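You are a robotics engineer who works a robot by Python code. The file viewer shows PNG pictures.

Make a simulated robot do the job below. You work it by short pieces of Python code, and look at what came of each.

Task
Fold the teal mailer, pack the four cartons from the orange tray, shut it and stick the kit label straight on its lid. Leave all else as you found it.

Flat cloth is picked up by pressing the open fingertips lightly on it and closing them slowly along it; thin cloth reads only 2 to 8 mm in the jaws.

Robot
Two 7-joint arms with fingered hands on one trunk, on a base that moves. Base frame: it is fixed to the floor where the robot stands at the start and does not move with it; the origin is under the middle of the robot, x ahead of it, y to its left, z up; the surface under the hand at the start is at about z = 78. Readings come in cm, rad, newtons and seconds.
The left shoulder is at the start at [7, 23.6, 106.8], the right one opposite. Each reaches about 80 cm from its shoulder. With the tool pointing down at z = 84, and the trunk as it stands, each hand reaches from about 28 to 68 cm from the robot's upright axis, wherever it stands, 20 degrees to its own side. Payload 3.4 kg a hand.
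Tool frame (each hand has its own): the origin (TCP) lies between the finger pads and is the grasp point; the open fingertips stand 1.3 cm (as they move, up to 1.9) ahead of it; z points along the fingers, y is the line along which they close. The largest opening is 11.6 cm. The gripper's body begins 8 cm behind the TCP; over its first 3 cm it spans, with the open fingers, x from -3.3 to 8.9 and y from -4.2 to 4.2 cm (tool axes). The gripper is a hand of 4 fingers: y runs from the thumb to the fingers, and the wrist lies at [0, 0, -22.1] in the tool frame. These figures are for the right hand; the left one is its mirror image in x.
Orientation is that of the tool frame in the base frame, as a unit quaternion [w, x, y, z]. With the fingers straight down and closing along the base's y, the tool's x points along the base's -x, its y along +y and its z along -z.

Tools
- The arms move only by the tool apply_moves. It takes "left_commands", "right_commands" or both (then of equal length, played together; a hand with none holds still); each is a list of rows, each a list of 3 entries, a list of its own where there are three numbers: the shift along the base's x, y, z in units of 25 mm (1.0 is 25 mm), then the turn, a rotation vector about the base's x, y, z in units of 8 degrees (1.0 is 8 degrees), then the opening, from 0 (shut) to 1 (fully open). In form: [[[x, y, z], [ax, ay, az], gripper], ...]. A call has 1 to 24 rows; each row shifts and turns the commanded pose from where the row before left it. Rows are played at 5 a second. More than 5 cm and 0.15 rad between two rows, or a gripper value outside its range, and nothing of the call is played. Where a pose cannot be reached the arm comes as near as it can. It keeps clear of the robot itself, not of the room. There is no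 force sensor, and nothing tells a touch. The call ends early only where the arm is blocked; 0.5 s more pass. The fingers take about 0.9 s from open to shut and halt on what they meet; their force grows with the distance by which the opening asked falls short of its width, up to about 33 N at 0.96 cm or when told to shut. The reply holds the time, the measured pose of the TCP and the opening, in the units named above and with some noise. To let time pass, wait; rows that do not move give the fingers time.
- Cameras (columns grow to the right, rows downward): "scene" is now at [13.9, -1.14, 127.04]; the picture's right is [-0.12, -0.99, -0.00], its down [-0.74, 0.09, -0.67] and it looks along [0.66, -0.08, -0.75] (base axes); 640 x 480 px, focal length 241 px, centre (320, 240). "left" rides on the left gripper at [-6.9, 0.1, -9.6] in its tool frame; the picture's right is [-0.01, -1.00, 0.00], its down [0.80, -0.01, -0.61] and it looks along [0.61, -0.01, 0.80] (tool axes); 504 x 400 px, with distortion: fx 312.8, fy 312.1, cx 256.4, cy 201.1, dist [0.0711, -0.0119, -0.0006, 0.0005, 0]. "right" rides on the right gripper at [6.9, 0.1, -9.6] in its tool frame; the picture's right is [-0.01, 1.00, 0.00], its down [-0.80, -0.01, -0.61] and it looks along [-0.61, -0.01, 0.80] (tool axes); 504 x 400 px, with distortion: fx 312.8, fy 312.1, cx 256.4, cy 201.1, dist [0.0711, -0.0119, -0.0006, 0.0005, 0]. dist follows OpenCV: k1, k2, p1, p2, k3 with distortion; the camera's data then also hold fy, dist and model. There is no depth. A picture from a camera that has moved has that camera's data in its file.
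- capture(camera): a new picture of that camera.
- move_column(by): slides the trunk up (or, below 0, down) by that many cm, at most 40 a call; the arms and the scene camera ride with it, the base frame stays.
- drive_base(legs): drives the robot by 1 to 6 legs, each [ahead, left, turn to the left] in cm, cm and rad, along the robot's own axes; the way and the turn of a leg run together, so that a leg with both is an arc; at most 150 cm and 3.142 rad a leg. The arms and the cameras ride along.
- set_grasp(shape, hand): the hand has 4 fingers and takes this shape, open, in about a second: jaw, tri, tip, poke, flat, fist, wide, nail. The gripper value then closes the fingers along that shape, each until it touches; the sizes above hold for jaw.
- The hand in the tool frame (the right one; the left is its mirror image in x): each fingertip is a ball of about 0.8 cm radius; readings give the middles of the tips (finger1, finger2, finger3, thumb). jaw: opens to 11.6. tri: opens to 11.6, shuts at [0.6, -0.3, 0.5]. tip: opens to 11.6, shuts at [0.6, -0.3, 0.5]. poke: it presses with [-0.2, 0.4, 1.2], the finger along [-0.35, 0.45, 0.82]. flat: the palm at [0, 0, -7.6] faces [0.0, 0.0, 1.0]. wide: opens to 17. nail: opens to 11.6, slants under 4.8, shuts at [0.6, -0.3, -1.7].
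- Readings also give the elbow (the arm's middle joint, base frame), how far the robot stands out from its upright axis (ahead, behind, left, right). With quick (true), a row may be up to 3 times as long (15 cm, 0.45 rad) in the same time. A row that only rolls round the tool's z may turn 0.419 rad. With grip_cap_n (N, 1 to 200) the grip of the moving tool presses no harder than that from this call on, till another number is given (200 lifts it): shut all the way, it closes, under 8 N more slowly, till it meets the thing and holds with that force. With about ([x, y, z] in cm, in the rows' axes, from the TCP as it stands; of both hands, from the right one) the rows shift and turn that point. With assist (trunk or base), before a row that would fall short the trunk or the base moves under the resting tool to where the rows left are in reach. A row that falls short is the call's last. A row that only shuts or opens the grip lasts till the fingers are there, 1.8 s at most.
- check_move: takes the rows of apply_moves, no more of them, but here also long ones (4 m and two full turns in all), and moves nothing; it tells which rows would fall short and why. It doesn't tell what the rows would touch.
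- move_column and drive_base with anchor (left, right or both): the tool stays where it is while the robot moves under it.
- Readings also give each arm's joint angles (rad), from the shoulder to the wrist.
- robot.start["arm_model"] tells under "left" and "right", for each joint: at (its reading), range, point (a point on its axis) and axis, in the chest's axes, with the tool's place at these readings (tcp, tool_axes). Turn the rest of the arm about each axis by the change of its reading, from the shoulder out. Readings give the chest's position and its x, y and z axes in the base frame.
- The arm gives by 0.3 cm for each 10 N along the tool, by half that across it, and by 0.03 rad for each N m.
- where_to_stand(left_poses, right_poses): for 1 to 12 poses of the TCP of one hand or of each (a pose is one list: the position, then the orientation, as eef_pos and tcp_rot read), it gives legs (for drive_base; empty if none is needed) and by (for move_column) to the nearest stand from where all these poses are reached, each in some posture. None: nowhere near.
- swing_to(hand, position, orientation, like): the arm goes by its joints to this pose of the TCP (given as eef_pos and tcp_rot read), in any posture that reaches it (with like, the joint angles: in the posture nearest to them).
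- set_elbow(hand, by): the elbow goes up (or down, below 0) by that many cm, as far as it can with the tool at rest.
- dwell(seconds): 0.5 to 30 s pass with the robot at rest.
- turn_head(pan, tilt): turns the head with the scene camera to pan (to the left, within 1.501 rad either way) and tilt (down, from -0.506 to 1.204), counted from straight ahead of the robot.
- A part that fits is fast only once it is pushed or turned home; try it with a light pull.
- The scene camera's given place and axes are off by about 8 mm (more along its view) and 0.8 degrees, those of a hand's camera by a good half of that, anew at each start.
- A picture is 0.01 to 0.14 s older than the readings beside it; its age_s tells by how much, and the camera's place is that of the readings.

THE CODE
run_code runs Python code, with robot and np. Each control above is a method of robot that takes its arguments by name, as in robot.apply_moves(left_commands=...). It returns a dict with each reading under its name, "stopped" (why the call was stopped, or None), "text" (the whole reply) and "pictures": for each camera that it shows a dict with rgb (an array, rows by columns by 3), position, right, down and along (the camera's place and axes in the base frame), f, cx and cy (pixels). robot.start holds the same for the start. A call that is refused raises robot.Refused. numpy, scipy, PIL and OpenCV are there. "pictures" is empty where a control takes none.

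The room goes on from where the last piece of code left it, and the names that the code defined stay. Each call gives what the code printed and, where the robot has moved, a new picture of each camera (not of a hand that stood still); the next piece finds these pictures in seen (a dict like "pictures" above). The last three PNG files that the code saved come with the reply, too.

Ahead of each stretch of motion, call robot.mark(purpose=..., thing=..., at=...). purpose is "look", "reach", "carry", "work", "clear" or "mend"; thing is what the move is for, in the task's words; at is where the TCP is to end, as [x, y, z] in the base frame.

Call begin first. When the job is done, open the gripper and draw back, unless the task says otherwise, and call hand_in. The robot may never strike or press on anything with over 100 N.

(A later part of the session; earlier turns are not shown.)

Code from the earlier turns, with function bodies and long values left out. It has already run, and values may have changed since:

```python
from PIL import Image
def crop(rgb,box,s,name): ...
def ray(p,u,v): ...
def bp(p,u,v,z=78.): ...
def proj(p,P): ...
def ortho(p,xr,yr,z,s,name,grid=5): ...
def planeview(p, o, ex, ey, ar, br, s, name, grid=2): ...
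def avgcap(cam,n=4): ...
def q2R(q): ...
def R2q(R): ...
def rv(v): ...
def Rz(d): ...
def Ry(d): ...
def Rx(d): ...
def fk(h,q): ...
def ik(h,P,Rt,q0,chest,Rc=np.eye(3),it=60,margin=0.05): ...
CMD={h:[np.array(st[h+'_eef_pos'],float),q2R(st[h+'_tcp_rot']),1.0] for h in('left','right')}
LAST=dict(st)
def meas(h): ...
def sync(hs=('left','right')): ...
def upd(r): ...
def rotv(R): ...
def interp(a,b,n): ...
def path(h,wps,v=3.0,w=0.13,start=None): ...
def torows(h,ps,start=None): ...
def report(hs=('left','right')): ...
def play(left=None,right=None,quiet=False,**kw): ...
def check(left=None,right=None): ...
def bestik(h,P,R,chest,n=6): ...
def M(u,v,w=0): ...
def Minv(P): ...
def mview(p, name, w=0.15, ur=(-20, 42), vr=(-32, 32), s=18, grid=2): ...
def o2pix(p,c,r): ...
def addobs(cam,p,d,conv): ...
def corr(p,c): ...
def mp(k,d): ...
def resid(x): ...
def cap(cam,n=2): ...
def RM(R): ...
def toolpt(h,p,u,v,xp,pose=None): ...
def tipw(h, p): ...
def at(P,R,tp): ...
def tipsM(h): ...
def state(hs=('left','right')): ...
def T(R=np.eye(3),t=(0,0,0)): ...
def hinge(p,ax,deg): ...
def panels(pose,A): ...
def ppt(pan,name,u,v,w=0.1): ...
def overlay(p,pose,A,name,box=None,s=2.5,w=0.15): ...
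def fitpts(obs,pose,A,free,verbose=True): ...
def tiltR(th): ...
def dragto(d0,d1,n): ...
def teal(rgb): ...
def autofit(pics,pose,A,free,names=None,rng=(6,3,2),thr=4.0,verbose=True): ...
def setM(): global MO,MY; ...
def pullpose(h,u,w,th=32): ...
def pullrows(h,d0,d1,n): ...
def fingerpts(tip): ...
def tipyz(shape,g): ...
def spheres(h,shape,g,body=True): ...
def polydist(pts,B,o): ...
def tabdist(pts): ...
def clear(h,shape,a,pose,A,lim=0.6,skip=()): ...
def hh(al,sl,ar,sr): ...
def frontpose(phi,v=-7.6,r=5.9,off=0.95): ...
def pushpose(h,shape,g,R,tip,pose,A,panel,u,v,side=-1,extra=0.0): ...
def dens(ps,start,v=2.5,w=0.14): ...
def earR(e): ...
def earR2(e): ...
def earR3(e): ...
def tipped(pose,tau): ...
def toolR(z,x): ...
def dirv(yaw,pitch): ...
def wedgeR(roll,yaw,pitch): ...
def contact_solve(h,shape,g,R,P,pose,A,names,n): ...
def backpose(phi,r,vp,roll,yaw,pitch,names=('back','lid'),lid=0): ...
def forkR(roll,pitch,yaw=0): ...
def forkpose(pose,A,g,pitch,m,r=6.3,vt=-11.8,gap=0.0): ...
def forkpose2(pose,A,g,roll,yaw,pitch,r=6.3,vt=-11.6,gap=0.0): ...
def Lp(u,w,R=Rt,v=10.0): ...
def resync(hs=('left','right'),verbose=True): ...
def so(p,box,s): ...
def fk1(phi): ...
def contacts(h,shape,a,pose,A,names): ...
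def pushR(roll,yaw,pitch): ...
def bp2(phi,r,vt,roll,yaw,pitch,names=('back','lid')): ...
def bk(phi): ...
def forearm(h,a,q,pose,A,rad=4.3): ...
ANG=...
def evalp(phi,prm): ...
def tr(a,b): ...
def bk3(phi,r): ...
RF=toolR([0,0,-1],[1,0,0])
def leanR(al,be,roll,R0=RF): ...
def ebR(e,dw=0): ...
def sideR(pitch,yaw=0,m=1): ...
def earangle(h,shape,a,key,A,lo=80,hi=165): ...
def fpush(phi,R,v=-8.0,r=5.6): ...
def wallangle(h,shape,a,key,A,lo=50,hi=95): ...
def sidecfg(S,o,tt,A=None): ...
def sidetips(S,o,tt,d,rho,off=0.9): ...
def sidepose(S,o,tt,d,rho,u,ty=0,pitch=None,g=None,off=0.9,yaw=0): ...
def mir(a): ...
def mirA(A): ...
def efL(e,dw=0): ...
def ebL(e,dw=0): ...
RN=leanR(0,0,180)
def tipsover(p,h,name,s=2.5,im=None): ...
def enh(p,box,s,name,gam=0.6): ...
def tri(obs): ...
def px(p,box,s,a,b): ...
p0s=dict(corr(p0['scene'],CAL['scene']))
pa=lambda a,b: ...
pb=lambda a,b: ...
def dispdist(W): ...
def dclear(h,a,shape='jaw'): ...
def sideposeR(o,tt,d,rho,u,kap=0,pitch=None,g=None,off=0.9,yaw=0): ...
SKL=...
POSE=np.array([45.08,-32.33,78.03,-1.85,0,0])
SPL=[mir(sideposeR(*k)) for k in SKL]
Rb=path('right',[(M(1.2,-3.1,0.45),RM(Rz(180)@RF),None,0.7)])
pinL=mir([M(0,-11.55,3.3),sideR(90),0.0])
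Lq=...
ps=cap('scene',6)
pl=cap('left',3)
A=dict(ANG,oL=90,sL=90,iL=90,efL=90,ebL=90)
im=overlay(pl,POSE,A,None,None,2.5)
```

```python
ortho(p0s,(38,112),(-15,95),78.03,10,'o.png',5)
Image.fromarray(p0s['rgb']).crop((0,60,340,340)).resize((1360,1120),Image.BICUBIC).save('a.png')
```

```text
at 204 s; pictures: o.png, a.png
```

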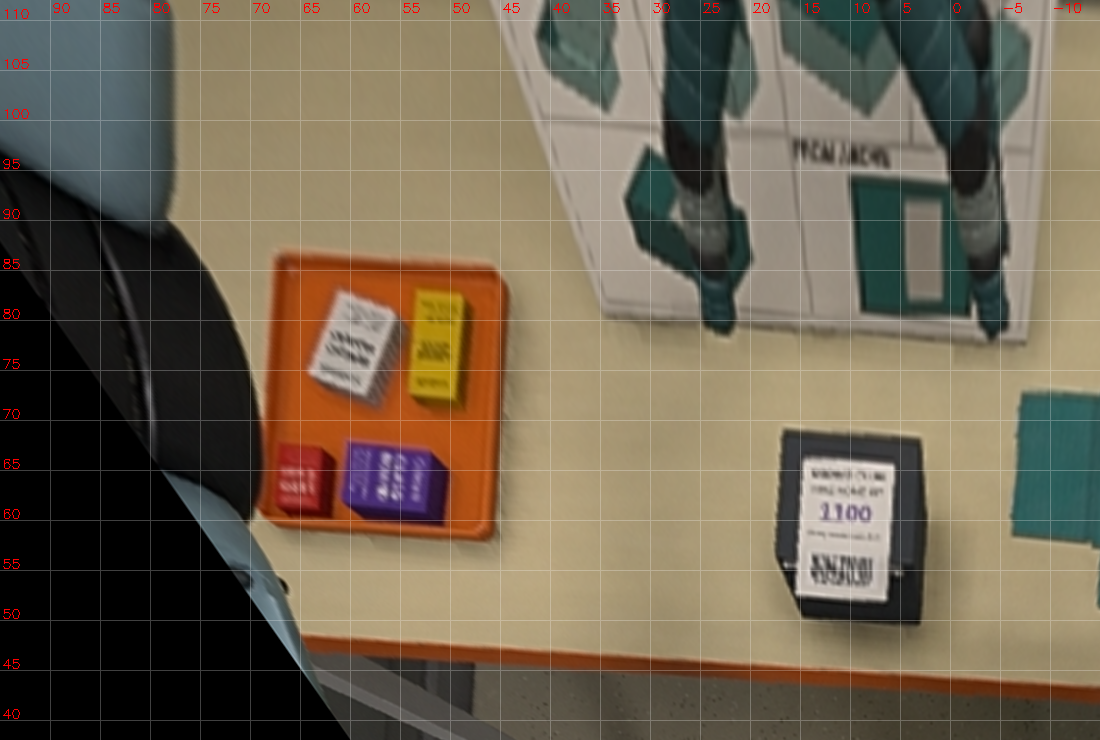

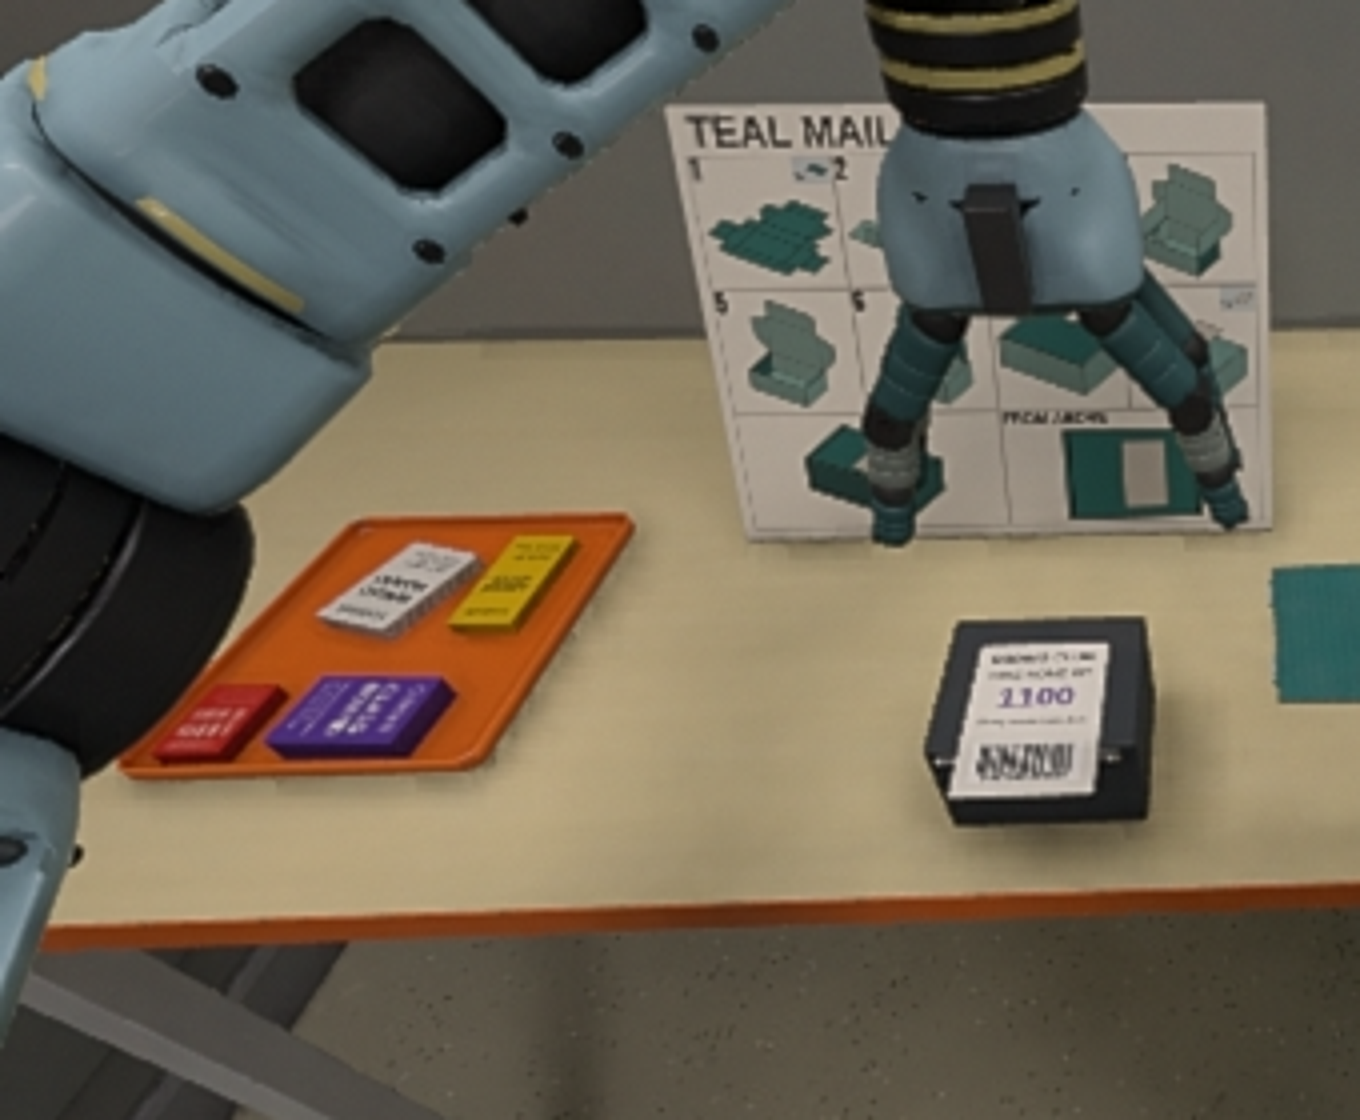

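```python
ANG.update(oL=88.5,sL=88,iL=90,efL=88,ebL=88)
R6=dens([[M(1.2,-3.0,2.0),RN,1.0],[M(1.0,-2.6,4.8),RN,0.85],[M(0.4,-3.6,10.8),RN,0.5],[M(-0.5,-11,13.5),RN,0.35],[M(-2,-23,16),RN,0.3]],CMD['right'],v=3.2)
for a in R6: print(Minv(a[0]).round(1),clear('right','jaw',a,POSE,ANG,0.9))
up=[CMD['left'][0]+[0,0,14.0],CMD['left'][1],0]
Lu=[CMD['left']]*(len(R6)-2)+path('left',[(CMD['left'][0]+[0,0,2.5],None,None,1.3),(up[0],None,None,2.4)])
check(left=Lu[-8:],right=R6)
robot.mark(purpose='carry',thing='teal mailer',at=up[0].round(1).tolist())
play(left=Lu,right=R6); state(('left',))
ps=cap('scene',4); pl=cap('left',2)
po=POSE.copy(); po[2]+=13.5
overlay(ps,po,ANG,'s.png',(100,60,460,400),3);
```

```text
[ 1.2 -3.   2. ] {'base': (0.49, 'f++_0'), 'iR': (0.57, 'f+-_0'), 'table': (0.68, 'f++_0')}
[ 1.  -2.6  4.8] {}
[ 0.7 -3.1  7.8] {}
[ 0.4 -3.6 10.8] {}
[ 0.1 -6.1 11.7] {}
[-0.2 -8.5 12.6] {}
[ -0.5 -11.   13.5] {}
[ -0.9 -14.   14.1] {}
[ -1.2 -17.   14.8] {}
[ -1.6 -20.   15.4] {}
[ -2. -23.  16.] {}
left 8 rows: every row is in reach
left fingertips at the last pose, as now bent (base frame): [[43.5, -21.4, 95.2], [47.3, -21.5, 95.2], [47.3, -19.5, 95.2], [43.5, -19.4, 95.2]]
right 11 rows: every row is in reach
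right fingertips at the last pose, as now bent (base frame): [[40.5, -48.7, 93.4], [44.3, -48.9, 93.4], [44.0, -62.0, 93.4], [40.3, -61.9, 93.5]]
t 208.9
left pos [ 45.52 -20.73  95.16] err [ 0.07  0.06 -0.17] rot err deg [ 0.4  0.5 -0.2] w 1.9 q [1.988, 0.787, -1.663, 2.068, -1.211, 1.616, 2.875] elb [35.72, 8.07, 115.43]
right pos [ 42.18 -54.98  94.05] err [-0.16  0.27  0.02] rot err deg [-0.1 -0.1 -0. ] w 3.31 q [2.162, 1.11, -1.876, 2.21, -1.236, 1.604, 2.594] elb [23.28, -79.17, 114.45]
left tcpM [ 0.07 11.61 17.13] tips tool [[-1.92, 0.71, 0.14], [1.93, 0.94, 0.22], [1.83, -1.1, 0.16], [-1.91, -1.14, 0.05]] 
   tipsM [[-1.86, 10.91, 17.0], [1.99, 10.66, 16.89], [1.9, 12.7, 16.96], [-1.84, 12.76, 17.1]]
at 209 s; pictures: scene, right, left, s.png
```

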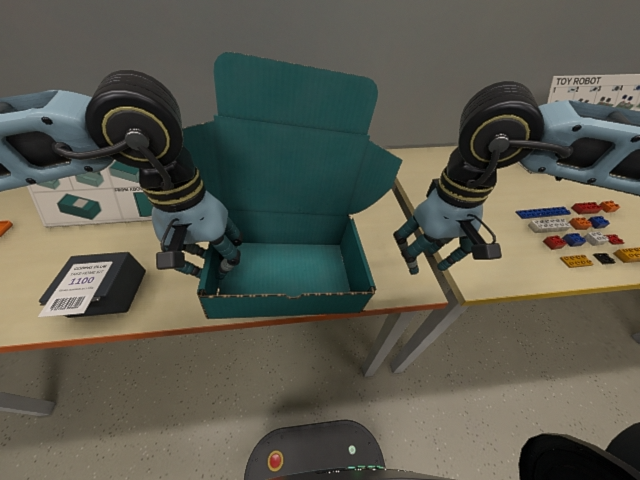

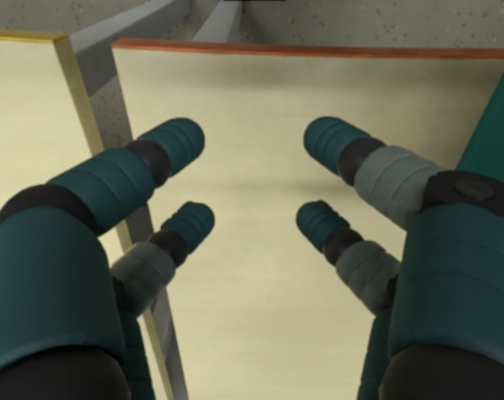

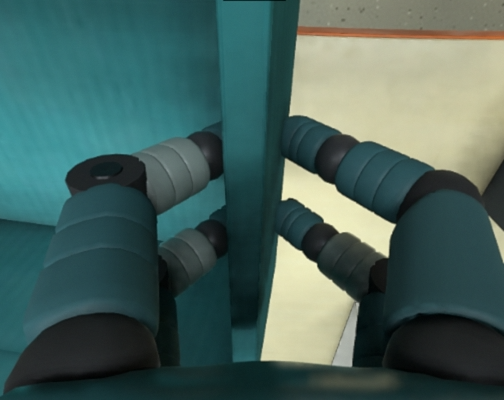

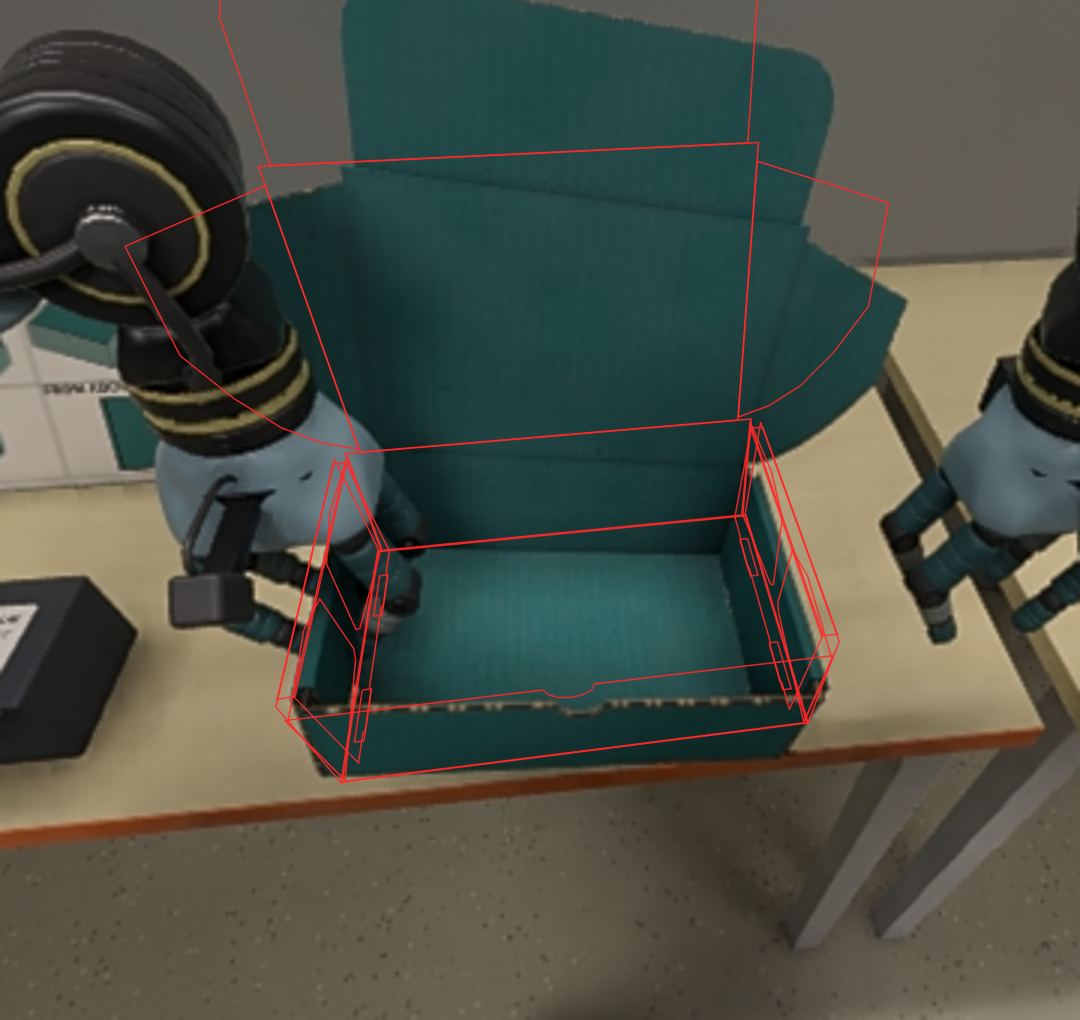

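```python
o=so(ps,(100,60,460,400),3)
obs=[o('lid',30.38,11,342,165),o('lid',30.38,-11,808,228),o('dR',27.39,-17.85,906,300),o('front',-15.38,11.82,293,706),o('front',-15.38,-11.82,824,700),o('base',-7.72,12.05,323,776),o('base',-7.72,-12.05,790,752),o('base',7.72,-11.2,722,552)]
po=POSE.copy(); po[2]+=11; po[5]=10
p2,A2=fitpts(obs,po,ANG,['x','y','z','yaw','pitch','roll'])
overlay(ps,p2,A2,'s.png',(100,40,460,360),3)
B=panels(p2,A2)['base'][0]; print([((B@[a,b,0,1])[:3]).round(1).tolist() for a in(-7.7,7.7) for b in(-12.1,12.1)])
```

```text
{'x': (45.09, 0.18), 'y': (-31.53, 0.1), 'z': (89.83, 0.13), 'yaw': (-2.95, 0.52), 'pitch': (1.19, 0.75), 'roll': (9.64, 0.59)} res [ 0.6  0.2 -0.3 -1.1  0.6 -1.6  0.9  0.5 -0.  -0.4 -0.1 -0.3 -3.3  2.5 -1.2  1.4]
[[36.7, -43.0, 88.0], [38.1, -19.2, 92.0], [52.1, -43.8, 87.6], [53.4, -20.0, 91.7]]
at 209 s; pictures: s.png
```

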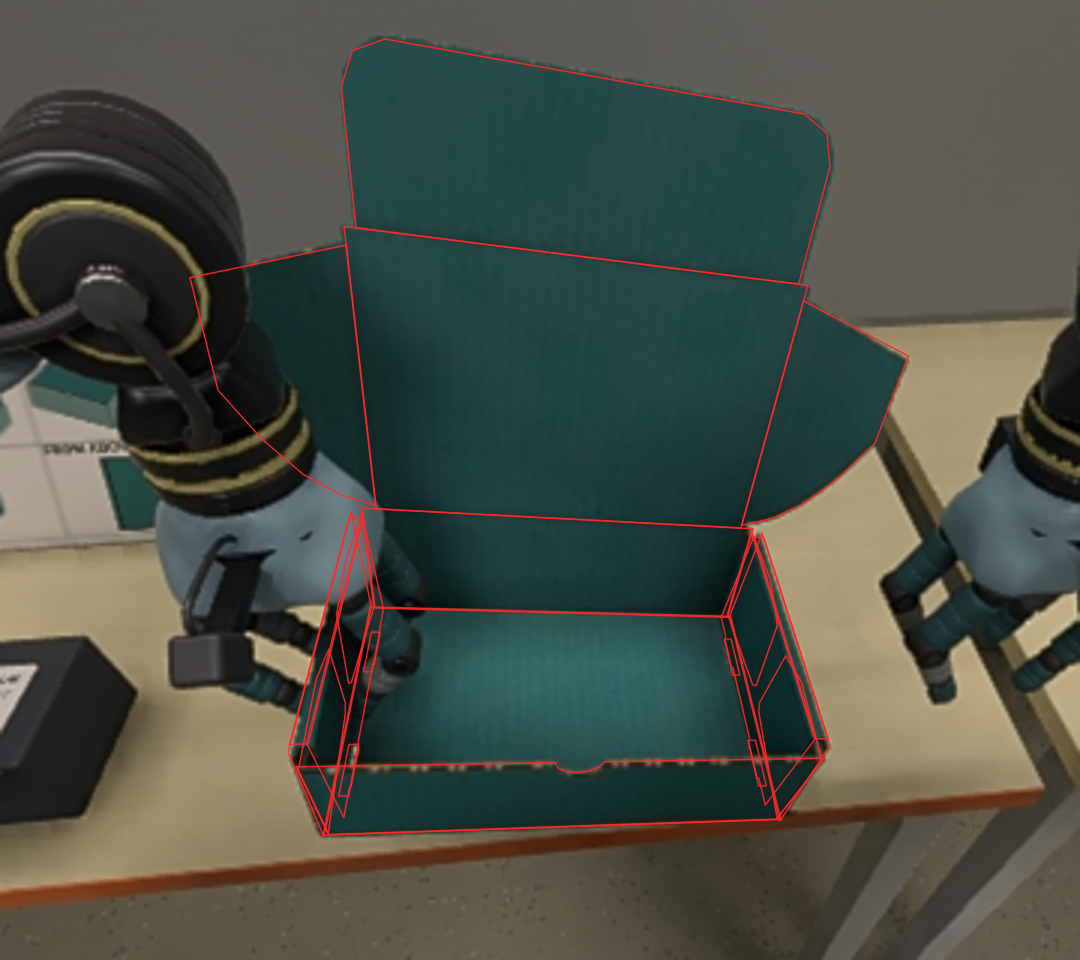

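```python
robot.mark(purpose='carry',thing='teal mailer',at=[57.0,41.5,95.3])
lv=[CMD['left'][0],Rx(-8)@CMD['left'][1],0]
play(left=interp(CMD['left'],lv,3),quiet=True)
bx,by,bh=LAST['robot x, y, heading']; tgt=np.array([18.0,30.2]); th=np.radians(-4.25)
d=Rz(-np.degrees(bh))[:2,:2]@(tgt-[bx,by]); print(d,th-bh)
old=(np.array([bx,by]),bh)
r=upd(robot.drive_base(legs=[[float(d[0]),float(d[1]),float(th-bh)]])); print(r['stopped'],LAST['robot x, y, heading'],LAST['t'])
upd(robot.turn_head(pan=0.22,tilt=0.88))
sync(); resync(); report()
ps=cap('scene',6); pl=cap('left',2); pr=cap('right',2)
Image.fromarray(ps['rgb']).resize((1280,960),Image.LANCZOS).save('s.png')
```

```text
[ 7.44  61.993] -0.01017649320975901
None [18.63, 30.57, -0.072] 213.5
resync left [-0.    0.04  0.07] spread 0.11
resync right [ 0.02 -0.02  0.02] spread 0.07
left pos [57.38 40.5  95.23] err [ 0.   -0.04 -0.07] rot err deg [0. 0. 0.] w 1.86 q [1.953, 0.901, -1.63, 2.117, -1.203, 1.525, 2.822] elb [46.62, 72.1, 114.17]
right pos [53.55  6.16 93.97] err [-0.02  0.02 -0.02] rot err deg [0. 0. 0.] w 3.31 q [2.162, 1.11, -1.876, 2.211, -1.236, 1.604, 2.594] elb [34.95, -17.6, 114.21]
at 215 s; pictures: scene, right, left, s.png
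```

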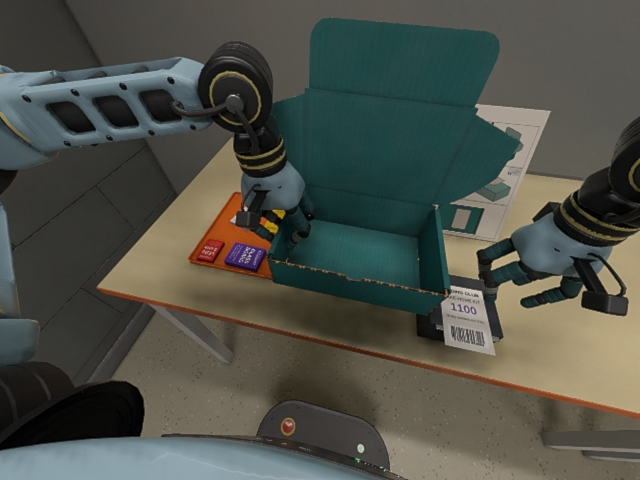

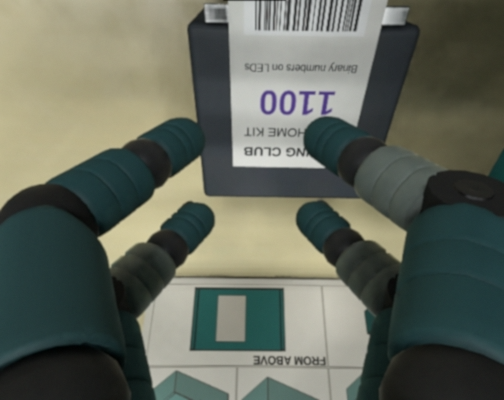

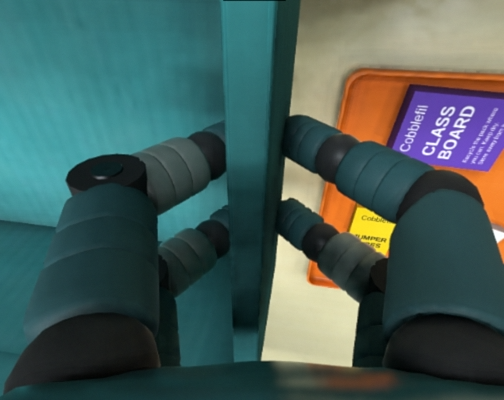

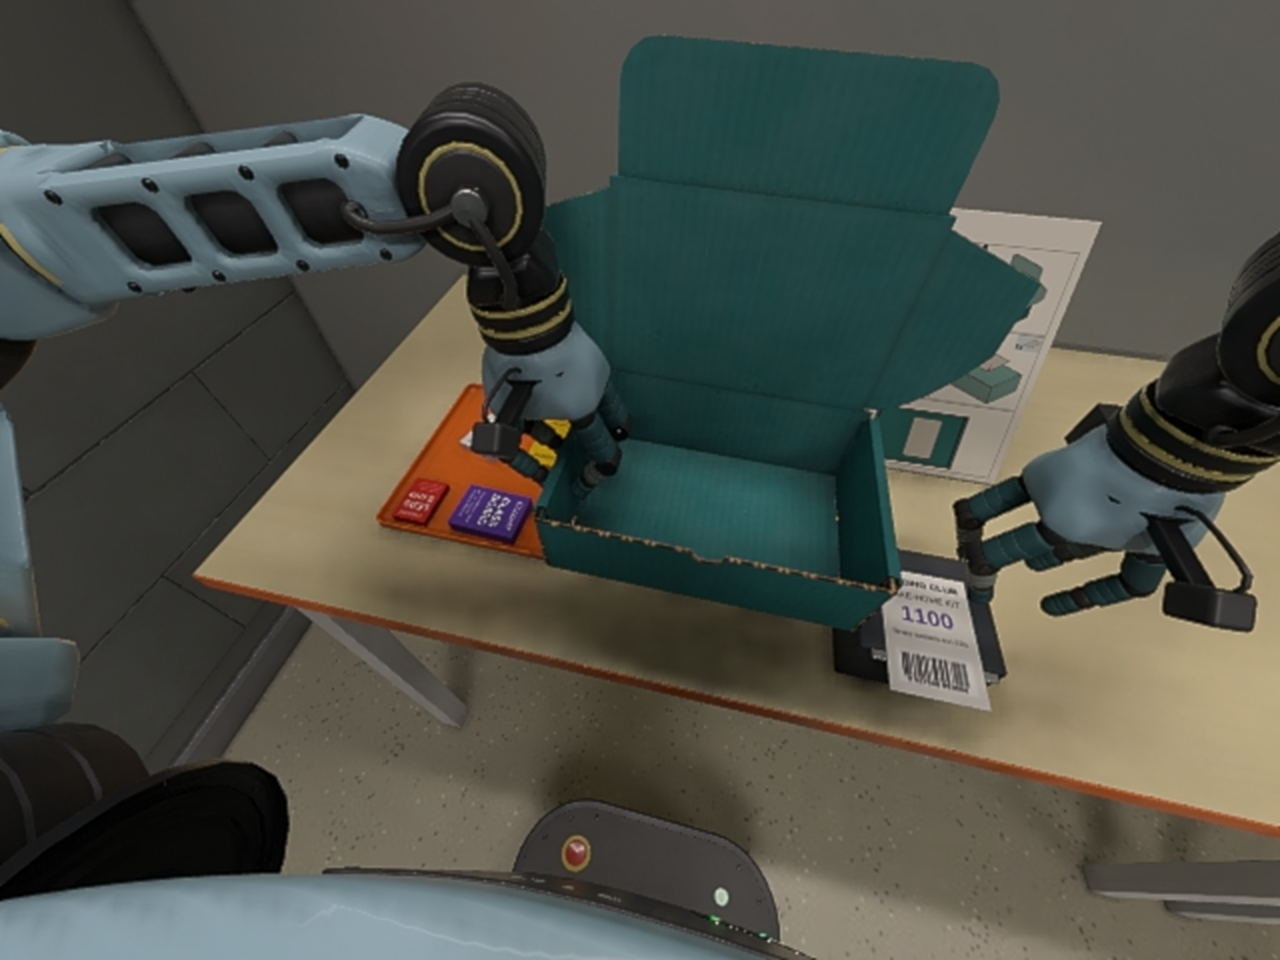

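```python
pr=cap('right',6); pl=cap('left',4); PR_LABEL=pr; PL_TRAY0=pl; PS_0=ps
o=so(ps,(0,0,640,480),2)
obs=[o('lid',30.38,11,611,176),o('lid',30.38,-11,955,214),o('dR',27.39,-17.85,1040,281),o('front',-15.38,11.82,538,512),o('front',-15.38,-11.82,895,591),o('base',-7.72,12.05,549,563),o('base',-7.72,-12.05,851,631),o('base',7.72,-11.2,835,474)]
p2,A2=fitpts(obs,[57,29,91,-3,1,3],ANG,['x','y','z','yaw','pitch','roll'])
overlay(ps,p2,A2,'s.png',(160,0,560,380),3)
B=panels(p2,A2)['base'][0]; print([((B@[a,b,0,1])[:3]).round(1).tolist() for a in(-7.7,7.7) for b in(-12.1,12.1)])
print('tray',bp(pl,345,78,79.3).round(1),bp(pl,309,283,79.3).round(1))
print('disp',bp(pr,418,26,85.4).round(1),bp(pr,375,198,85.4).round(1),bp(pr,188,22,85.4).round(1),bp(pr,204,195,85.4).round(1))
print('table edge',[bp(ps,*q).round(1) for q in((100,287),(350,340),(630,412))])
```

```text
{'x': (57.03, 0.15), 'y': (28.86, 0.08), 'z': (91.32, 0.11), 'yaw': (-3.92, 0.47), 'pitch': (0.36, 0.67), 'roll': (1.36, 0.42)} res [ 1.3 -0.3 -0.5  1.   0.4 -0.9 -1.2  1.9 -0.4 -0.1  0.  -0.3  0.6 -0.9 -0.   0.5]
[[48.5, 17.3, 91.1], [50.2, 41.5, 91.7], [63.9, 16.3, 91.0], [65.5, 40.4, 91.6]]
tray [58.  45.  79.3] [83.  44.  79.3]
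disp [50.  14.6 85.4] [60.9 14.6 85.4] [49.2  3.  85.4] [60.   2.2 85.4]
table edge [array([49.8, 83.4, 78. ]), array([47.1, 27.4, 78. ]), array([ 42.9, -19.1,  78. ])]
at 215 s; pictures: s.png
```

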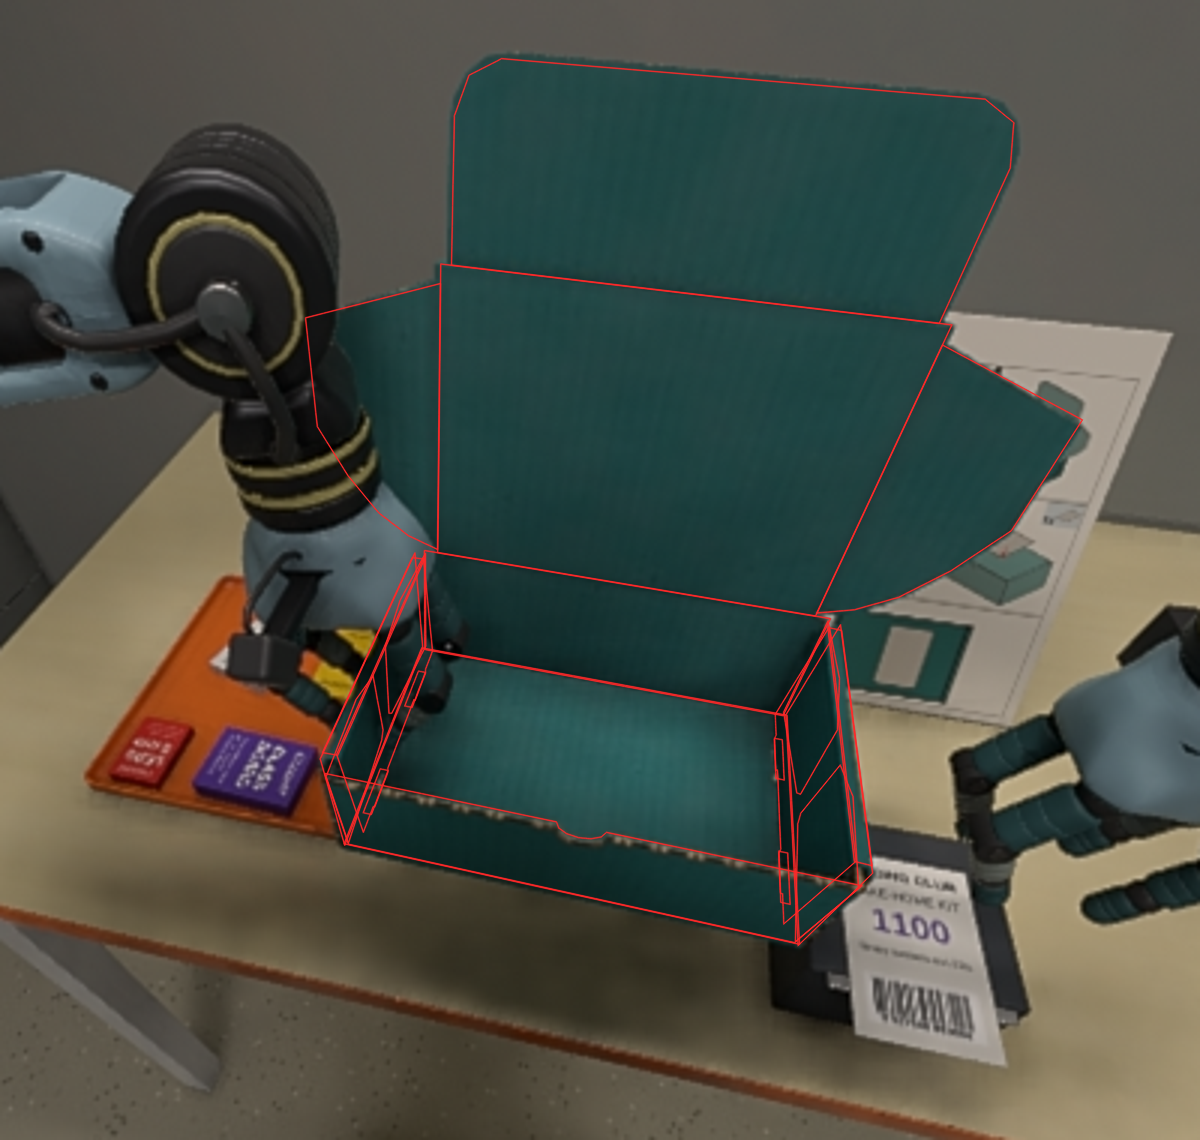

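```python
print(POSE,ANG)
print(CMD)
PS=cap('scene',3); PL=cap('left',3); PR=cap('right',2)
enh(PS,(0,0,640,480),2,'a.png'); enh(PL,(0,0,504,400),2,'b.png'); enh(PR,(0,0,504,400),2,'c.png')
```

```text
[ 45.08 -32.33  78.03  -1.85   0.     0.  ] {'front': 85, 'back': 84, 'lid': 0, 'tuck': 0, 'efL': 88, 'efR': 88, 'ebL': 88, 'ebR': 88, 'oL': 88.5, 'oR': 88.5, 'sL': 88, 'sR': 88, 'iL': 90, 'iR': 90, 'dL': 0, 'dR': 0}
{'left': [array([57.379, 40.54 , 95.299]), array([[ 0.999, -0.048, -0.007],
       [-0.048, -0.99 , -0.134],
       [-0.001,  0.134, -0.991]]), 0.0], 'right': [array([53.57 ,  6.136, 93.99 ]), array([[-0.999,  0.032,  0.   ],
       [ 0.032,  0.999,  0.   ],
       [ 0.   ,  0.   , -1.   ]]), 0.3]}
at 215 s; pictures: a.png, b.png, c.png
```

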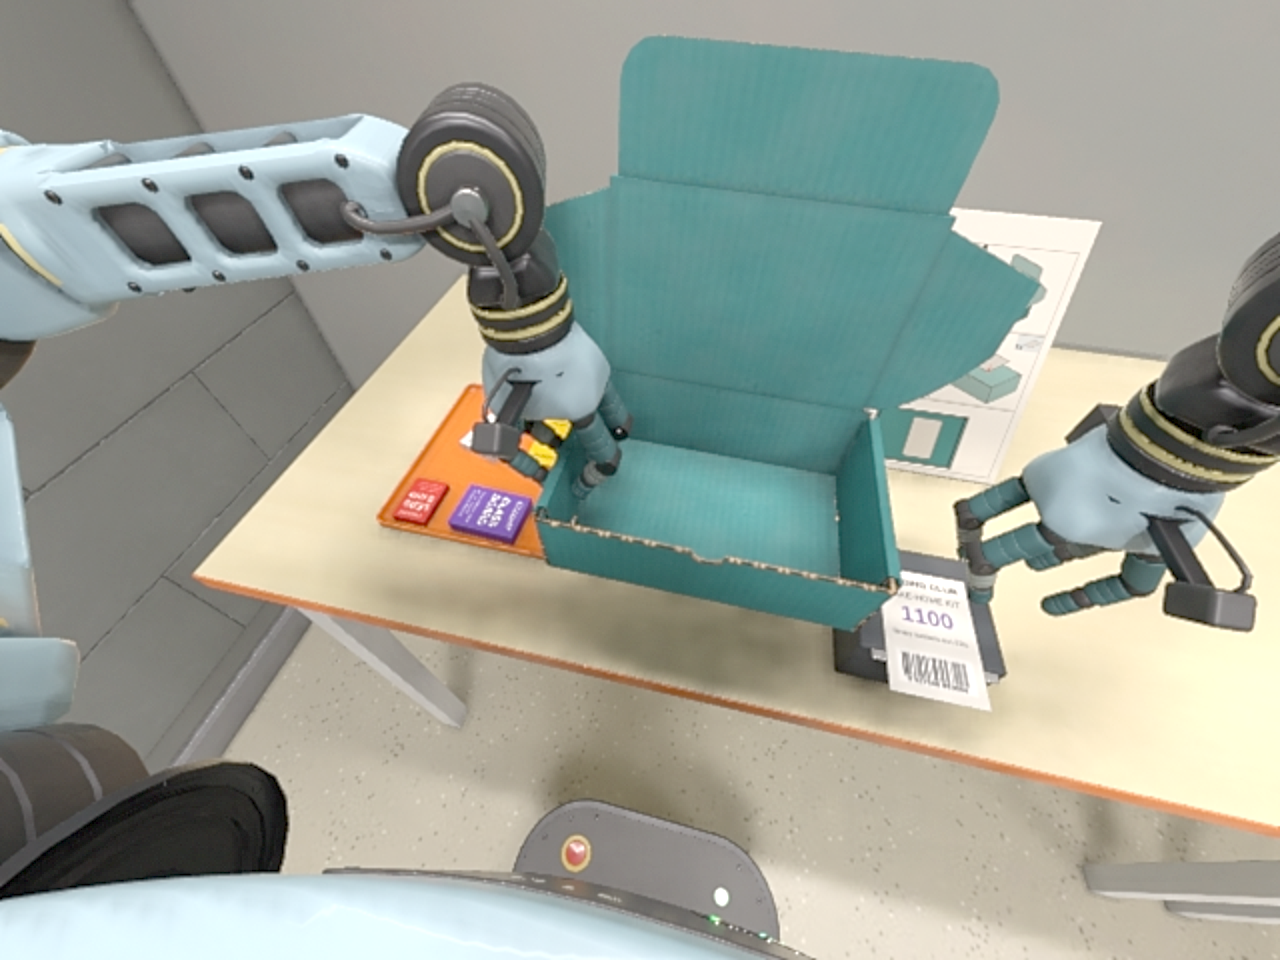

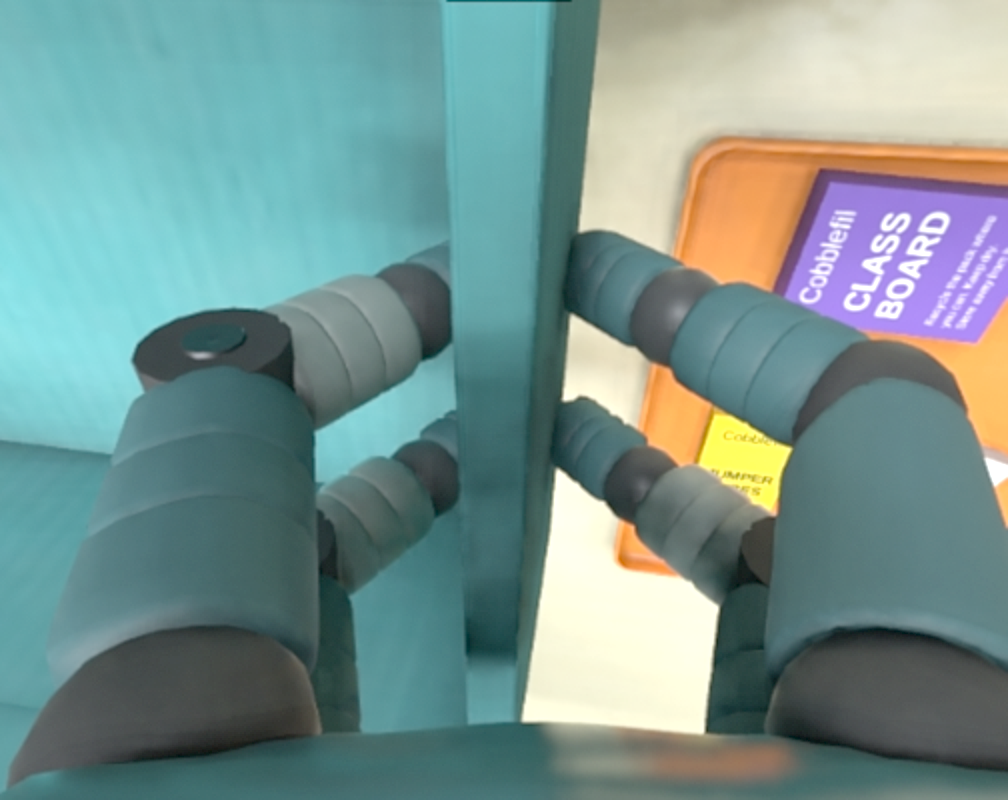

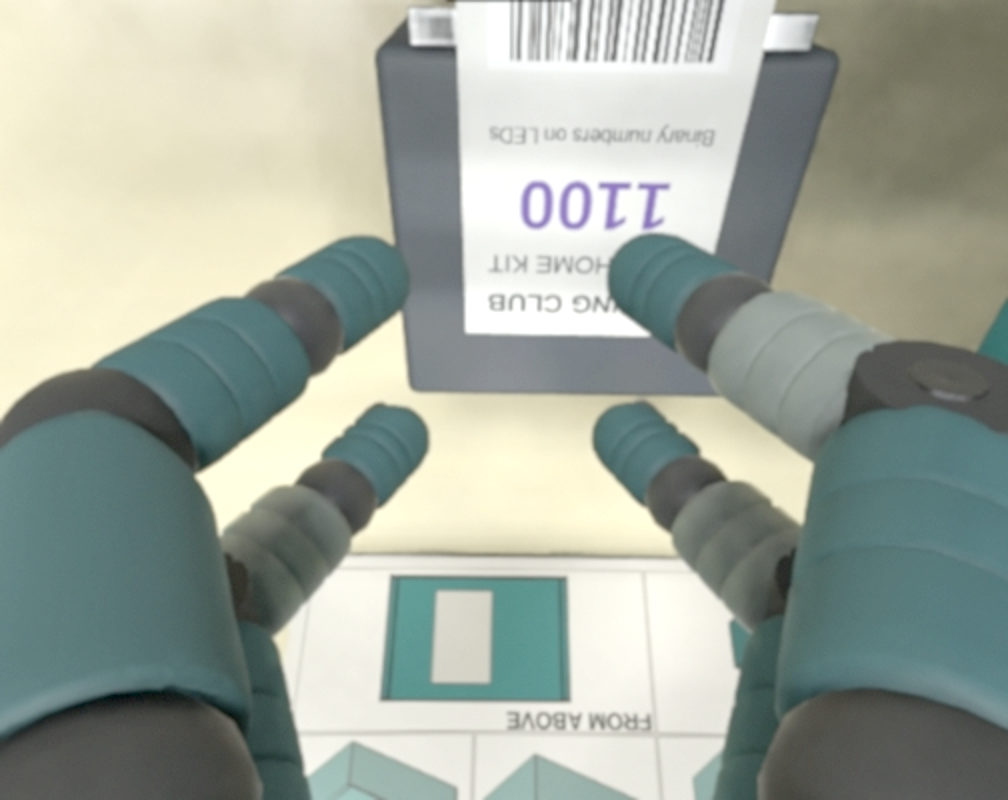

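```python
R0=CMD['left'][1].copy()
robot.mark(purpose='carry',thing='teal mailer',at=[56.85,41.45,81.9])
ps=path('left',[([57.0,41.3,88.0],None,None,2.6),([56.85,41.45,83.4],None,None,1.6),([56.85,41.45,81.95],Rx(5)@R0,None,0.5)])
check(left=ps)
play(left=ps)
PS=cap('scene',3); PL=cap('left',3)
po,A=autofit([PS],[56.5,29.8,78.03,-3.9,0,0],ANG,['x','y','yaw','back','front'],rng=(8,4,2))
overlay(PS,po,A,'a.png',(200,60,560,380),3); enh(PL,(0,0,504,400),2,'b.png')
```

```text
left 9 rows: every row is in reach
left fingertips at the last pose, as now bent (base frame): [[54.8, 40.8, 81.8], [58.6, 40.6, 81.8], [58.7, 42.4, 81.8], [54.9, 42.7, 81.8]]
t 217.0
left pos [56.76 41.42 81.95] err [-0.09 -0.03  0.  ] rot err deg [-0.2 -0.1  0.1] w 1.84 q [1.733, 0.874, -1.841, 2.192, -1.559, 1.344, 2.899] elb [48.03, 71.34, 109.6]
84 pts {'x': (56.31, 0.31), 'y': (29.78, 0.06), 'yaw': (-3.91, 0.37), 'back': (83.53, 0.9), 'front': (61.07, 3.23)} med 0.43
at 217 s; pictures: scene, left, a.png, b.png
```

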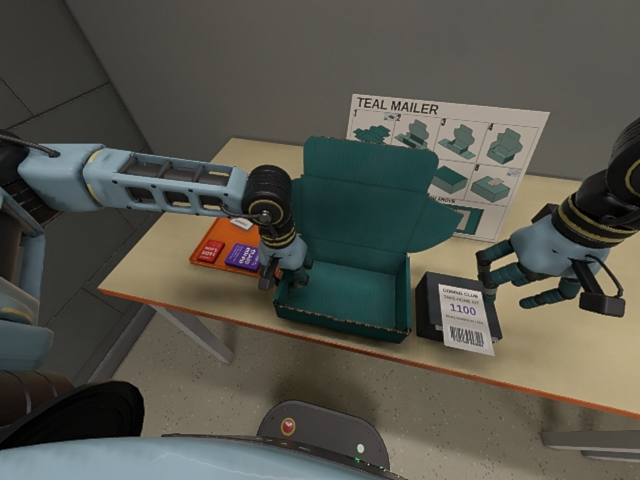

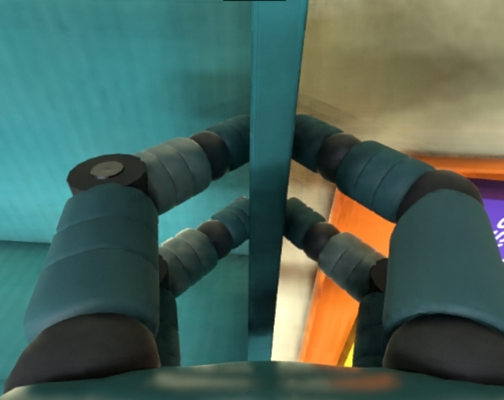

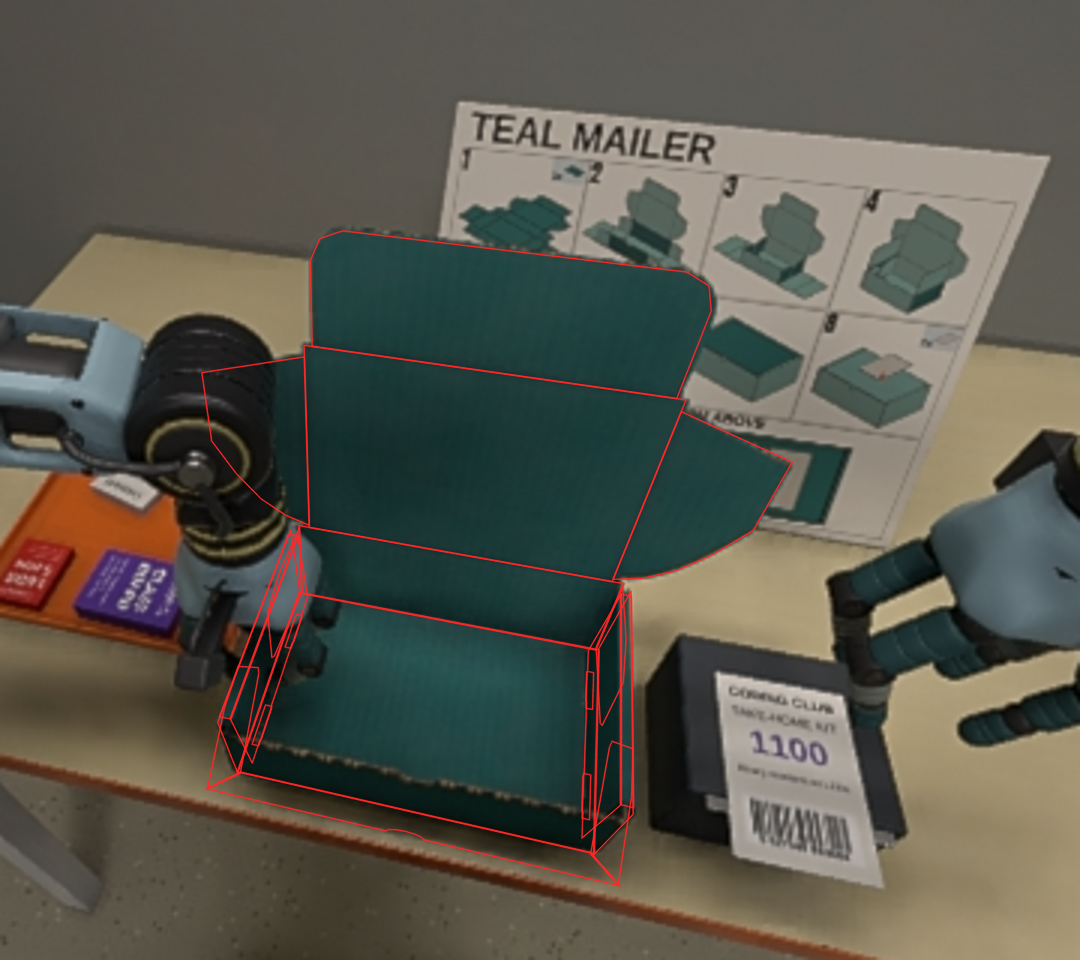

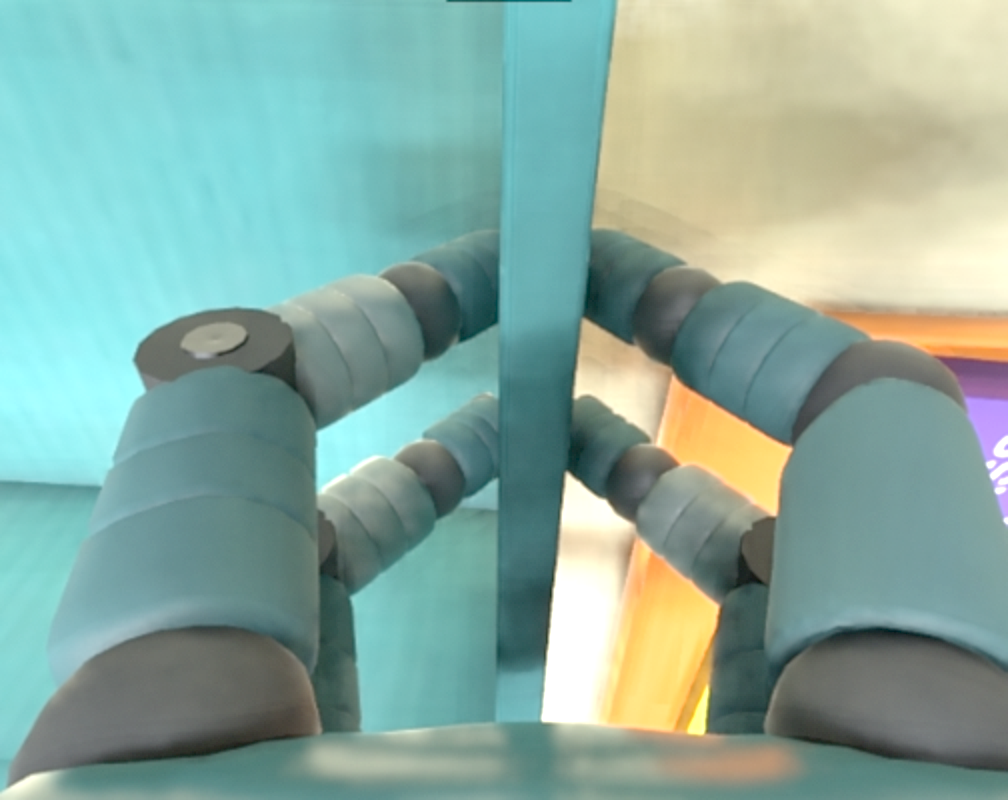

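```python
robot.mark(purpose='clear',thing='teal mailer',at=[56.85,41.45,81.95])
a=CMD['left']
ps=[[a[0],a[1],g] for g in (0.12,0.2,0.27,0.33)]
play(left=ps)
PS=cap('scene',3); PL=cap('left',3)
POSE,A=autofit([PS],[56.3,29.8,78.03,-3.9,0,0],ANG,['x','y','yaw','back'],names=['lid','tuck','dR','back','oR','sR'],rng=(4,2,2))
setM()
overlay(PS,POSE,A,'a.png',(240,200,440,360),5); enh(PL,(0,0,504,400),2,'b.png'); enh(PS,(240,200,440,360),5,'c.png')
```

```text
t 218.7
left pos [56.74 41.38 81.91] err [-0.11 -0.07 -0.04] rot err deg [-0.2 -0.1  0.1] w 3.88 q [1.733, 0.871, -1.841, 2.19, -1.559, 1.344, 2.901] elb [48.11, 70.95, 109.47]
66 pts {'x': (56.21, 0.27), 'y': (29.84, 0.05), 'yaw': (-3.41, 0.29), 'back': (83.95, 0.74)} med 0.24
at 219 s; pictures: scene, left, a.png, b.png, c.png
```

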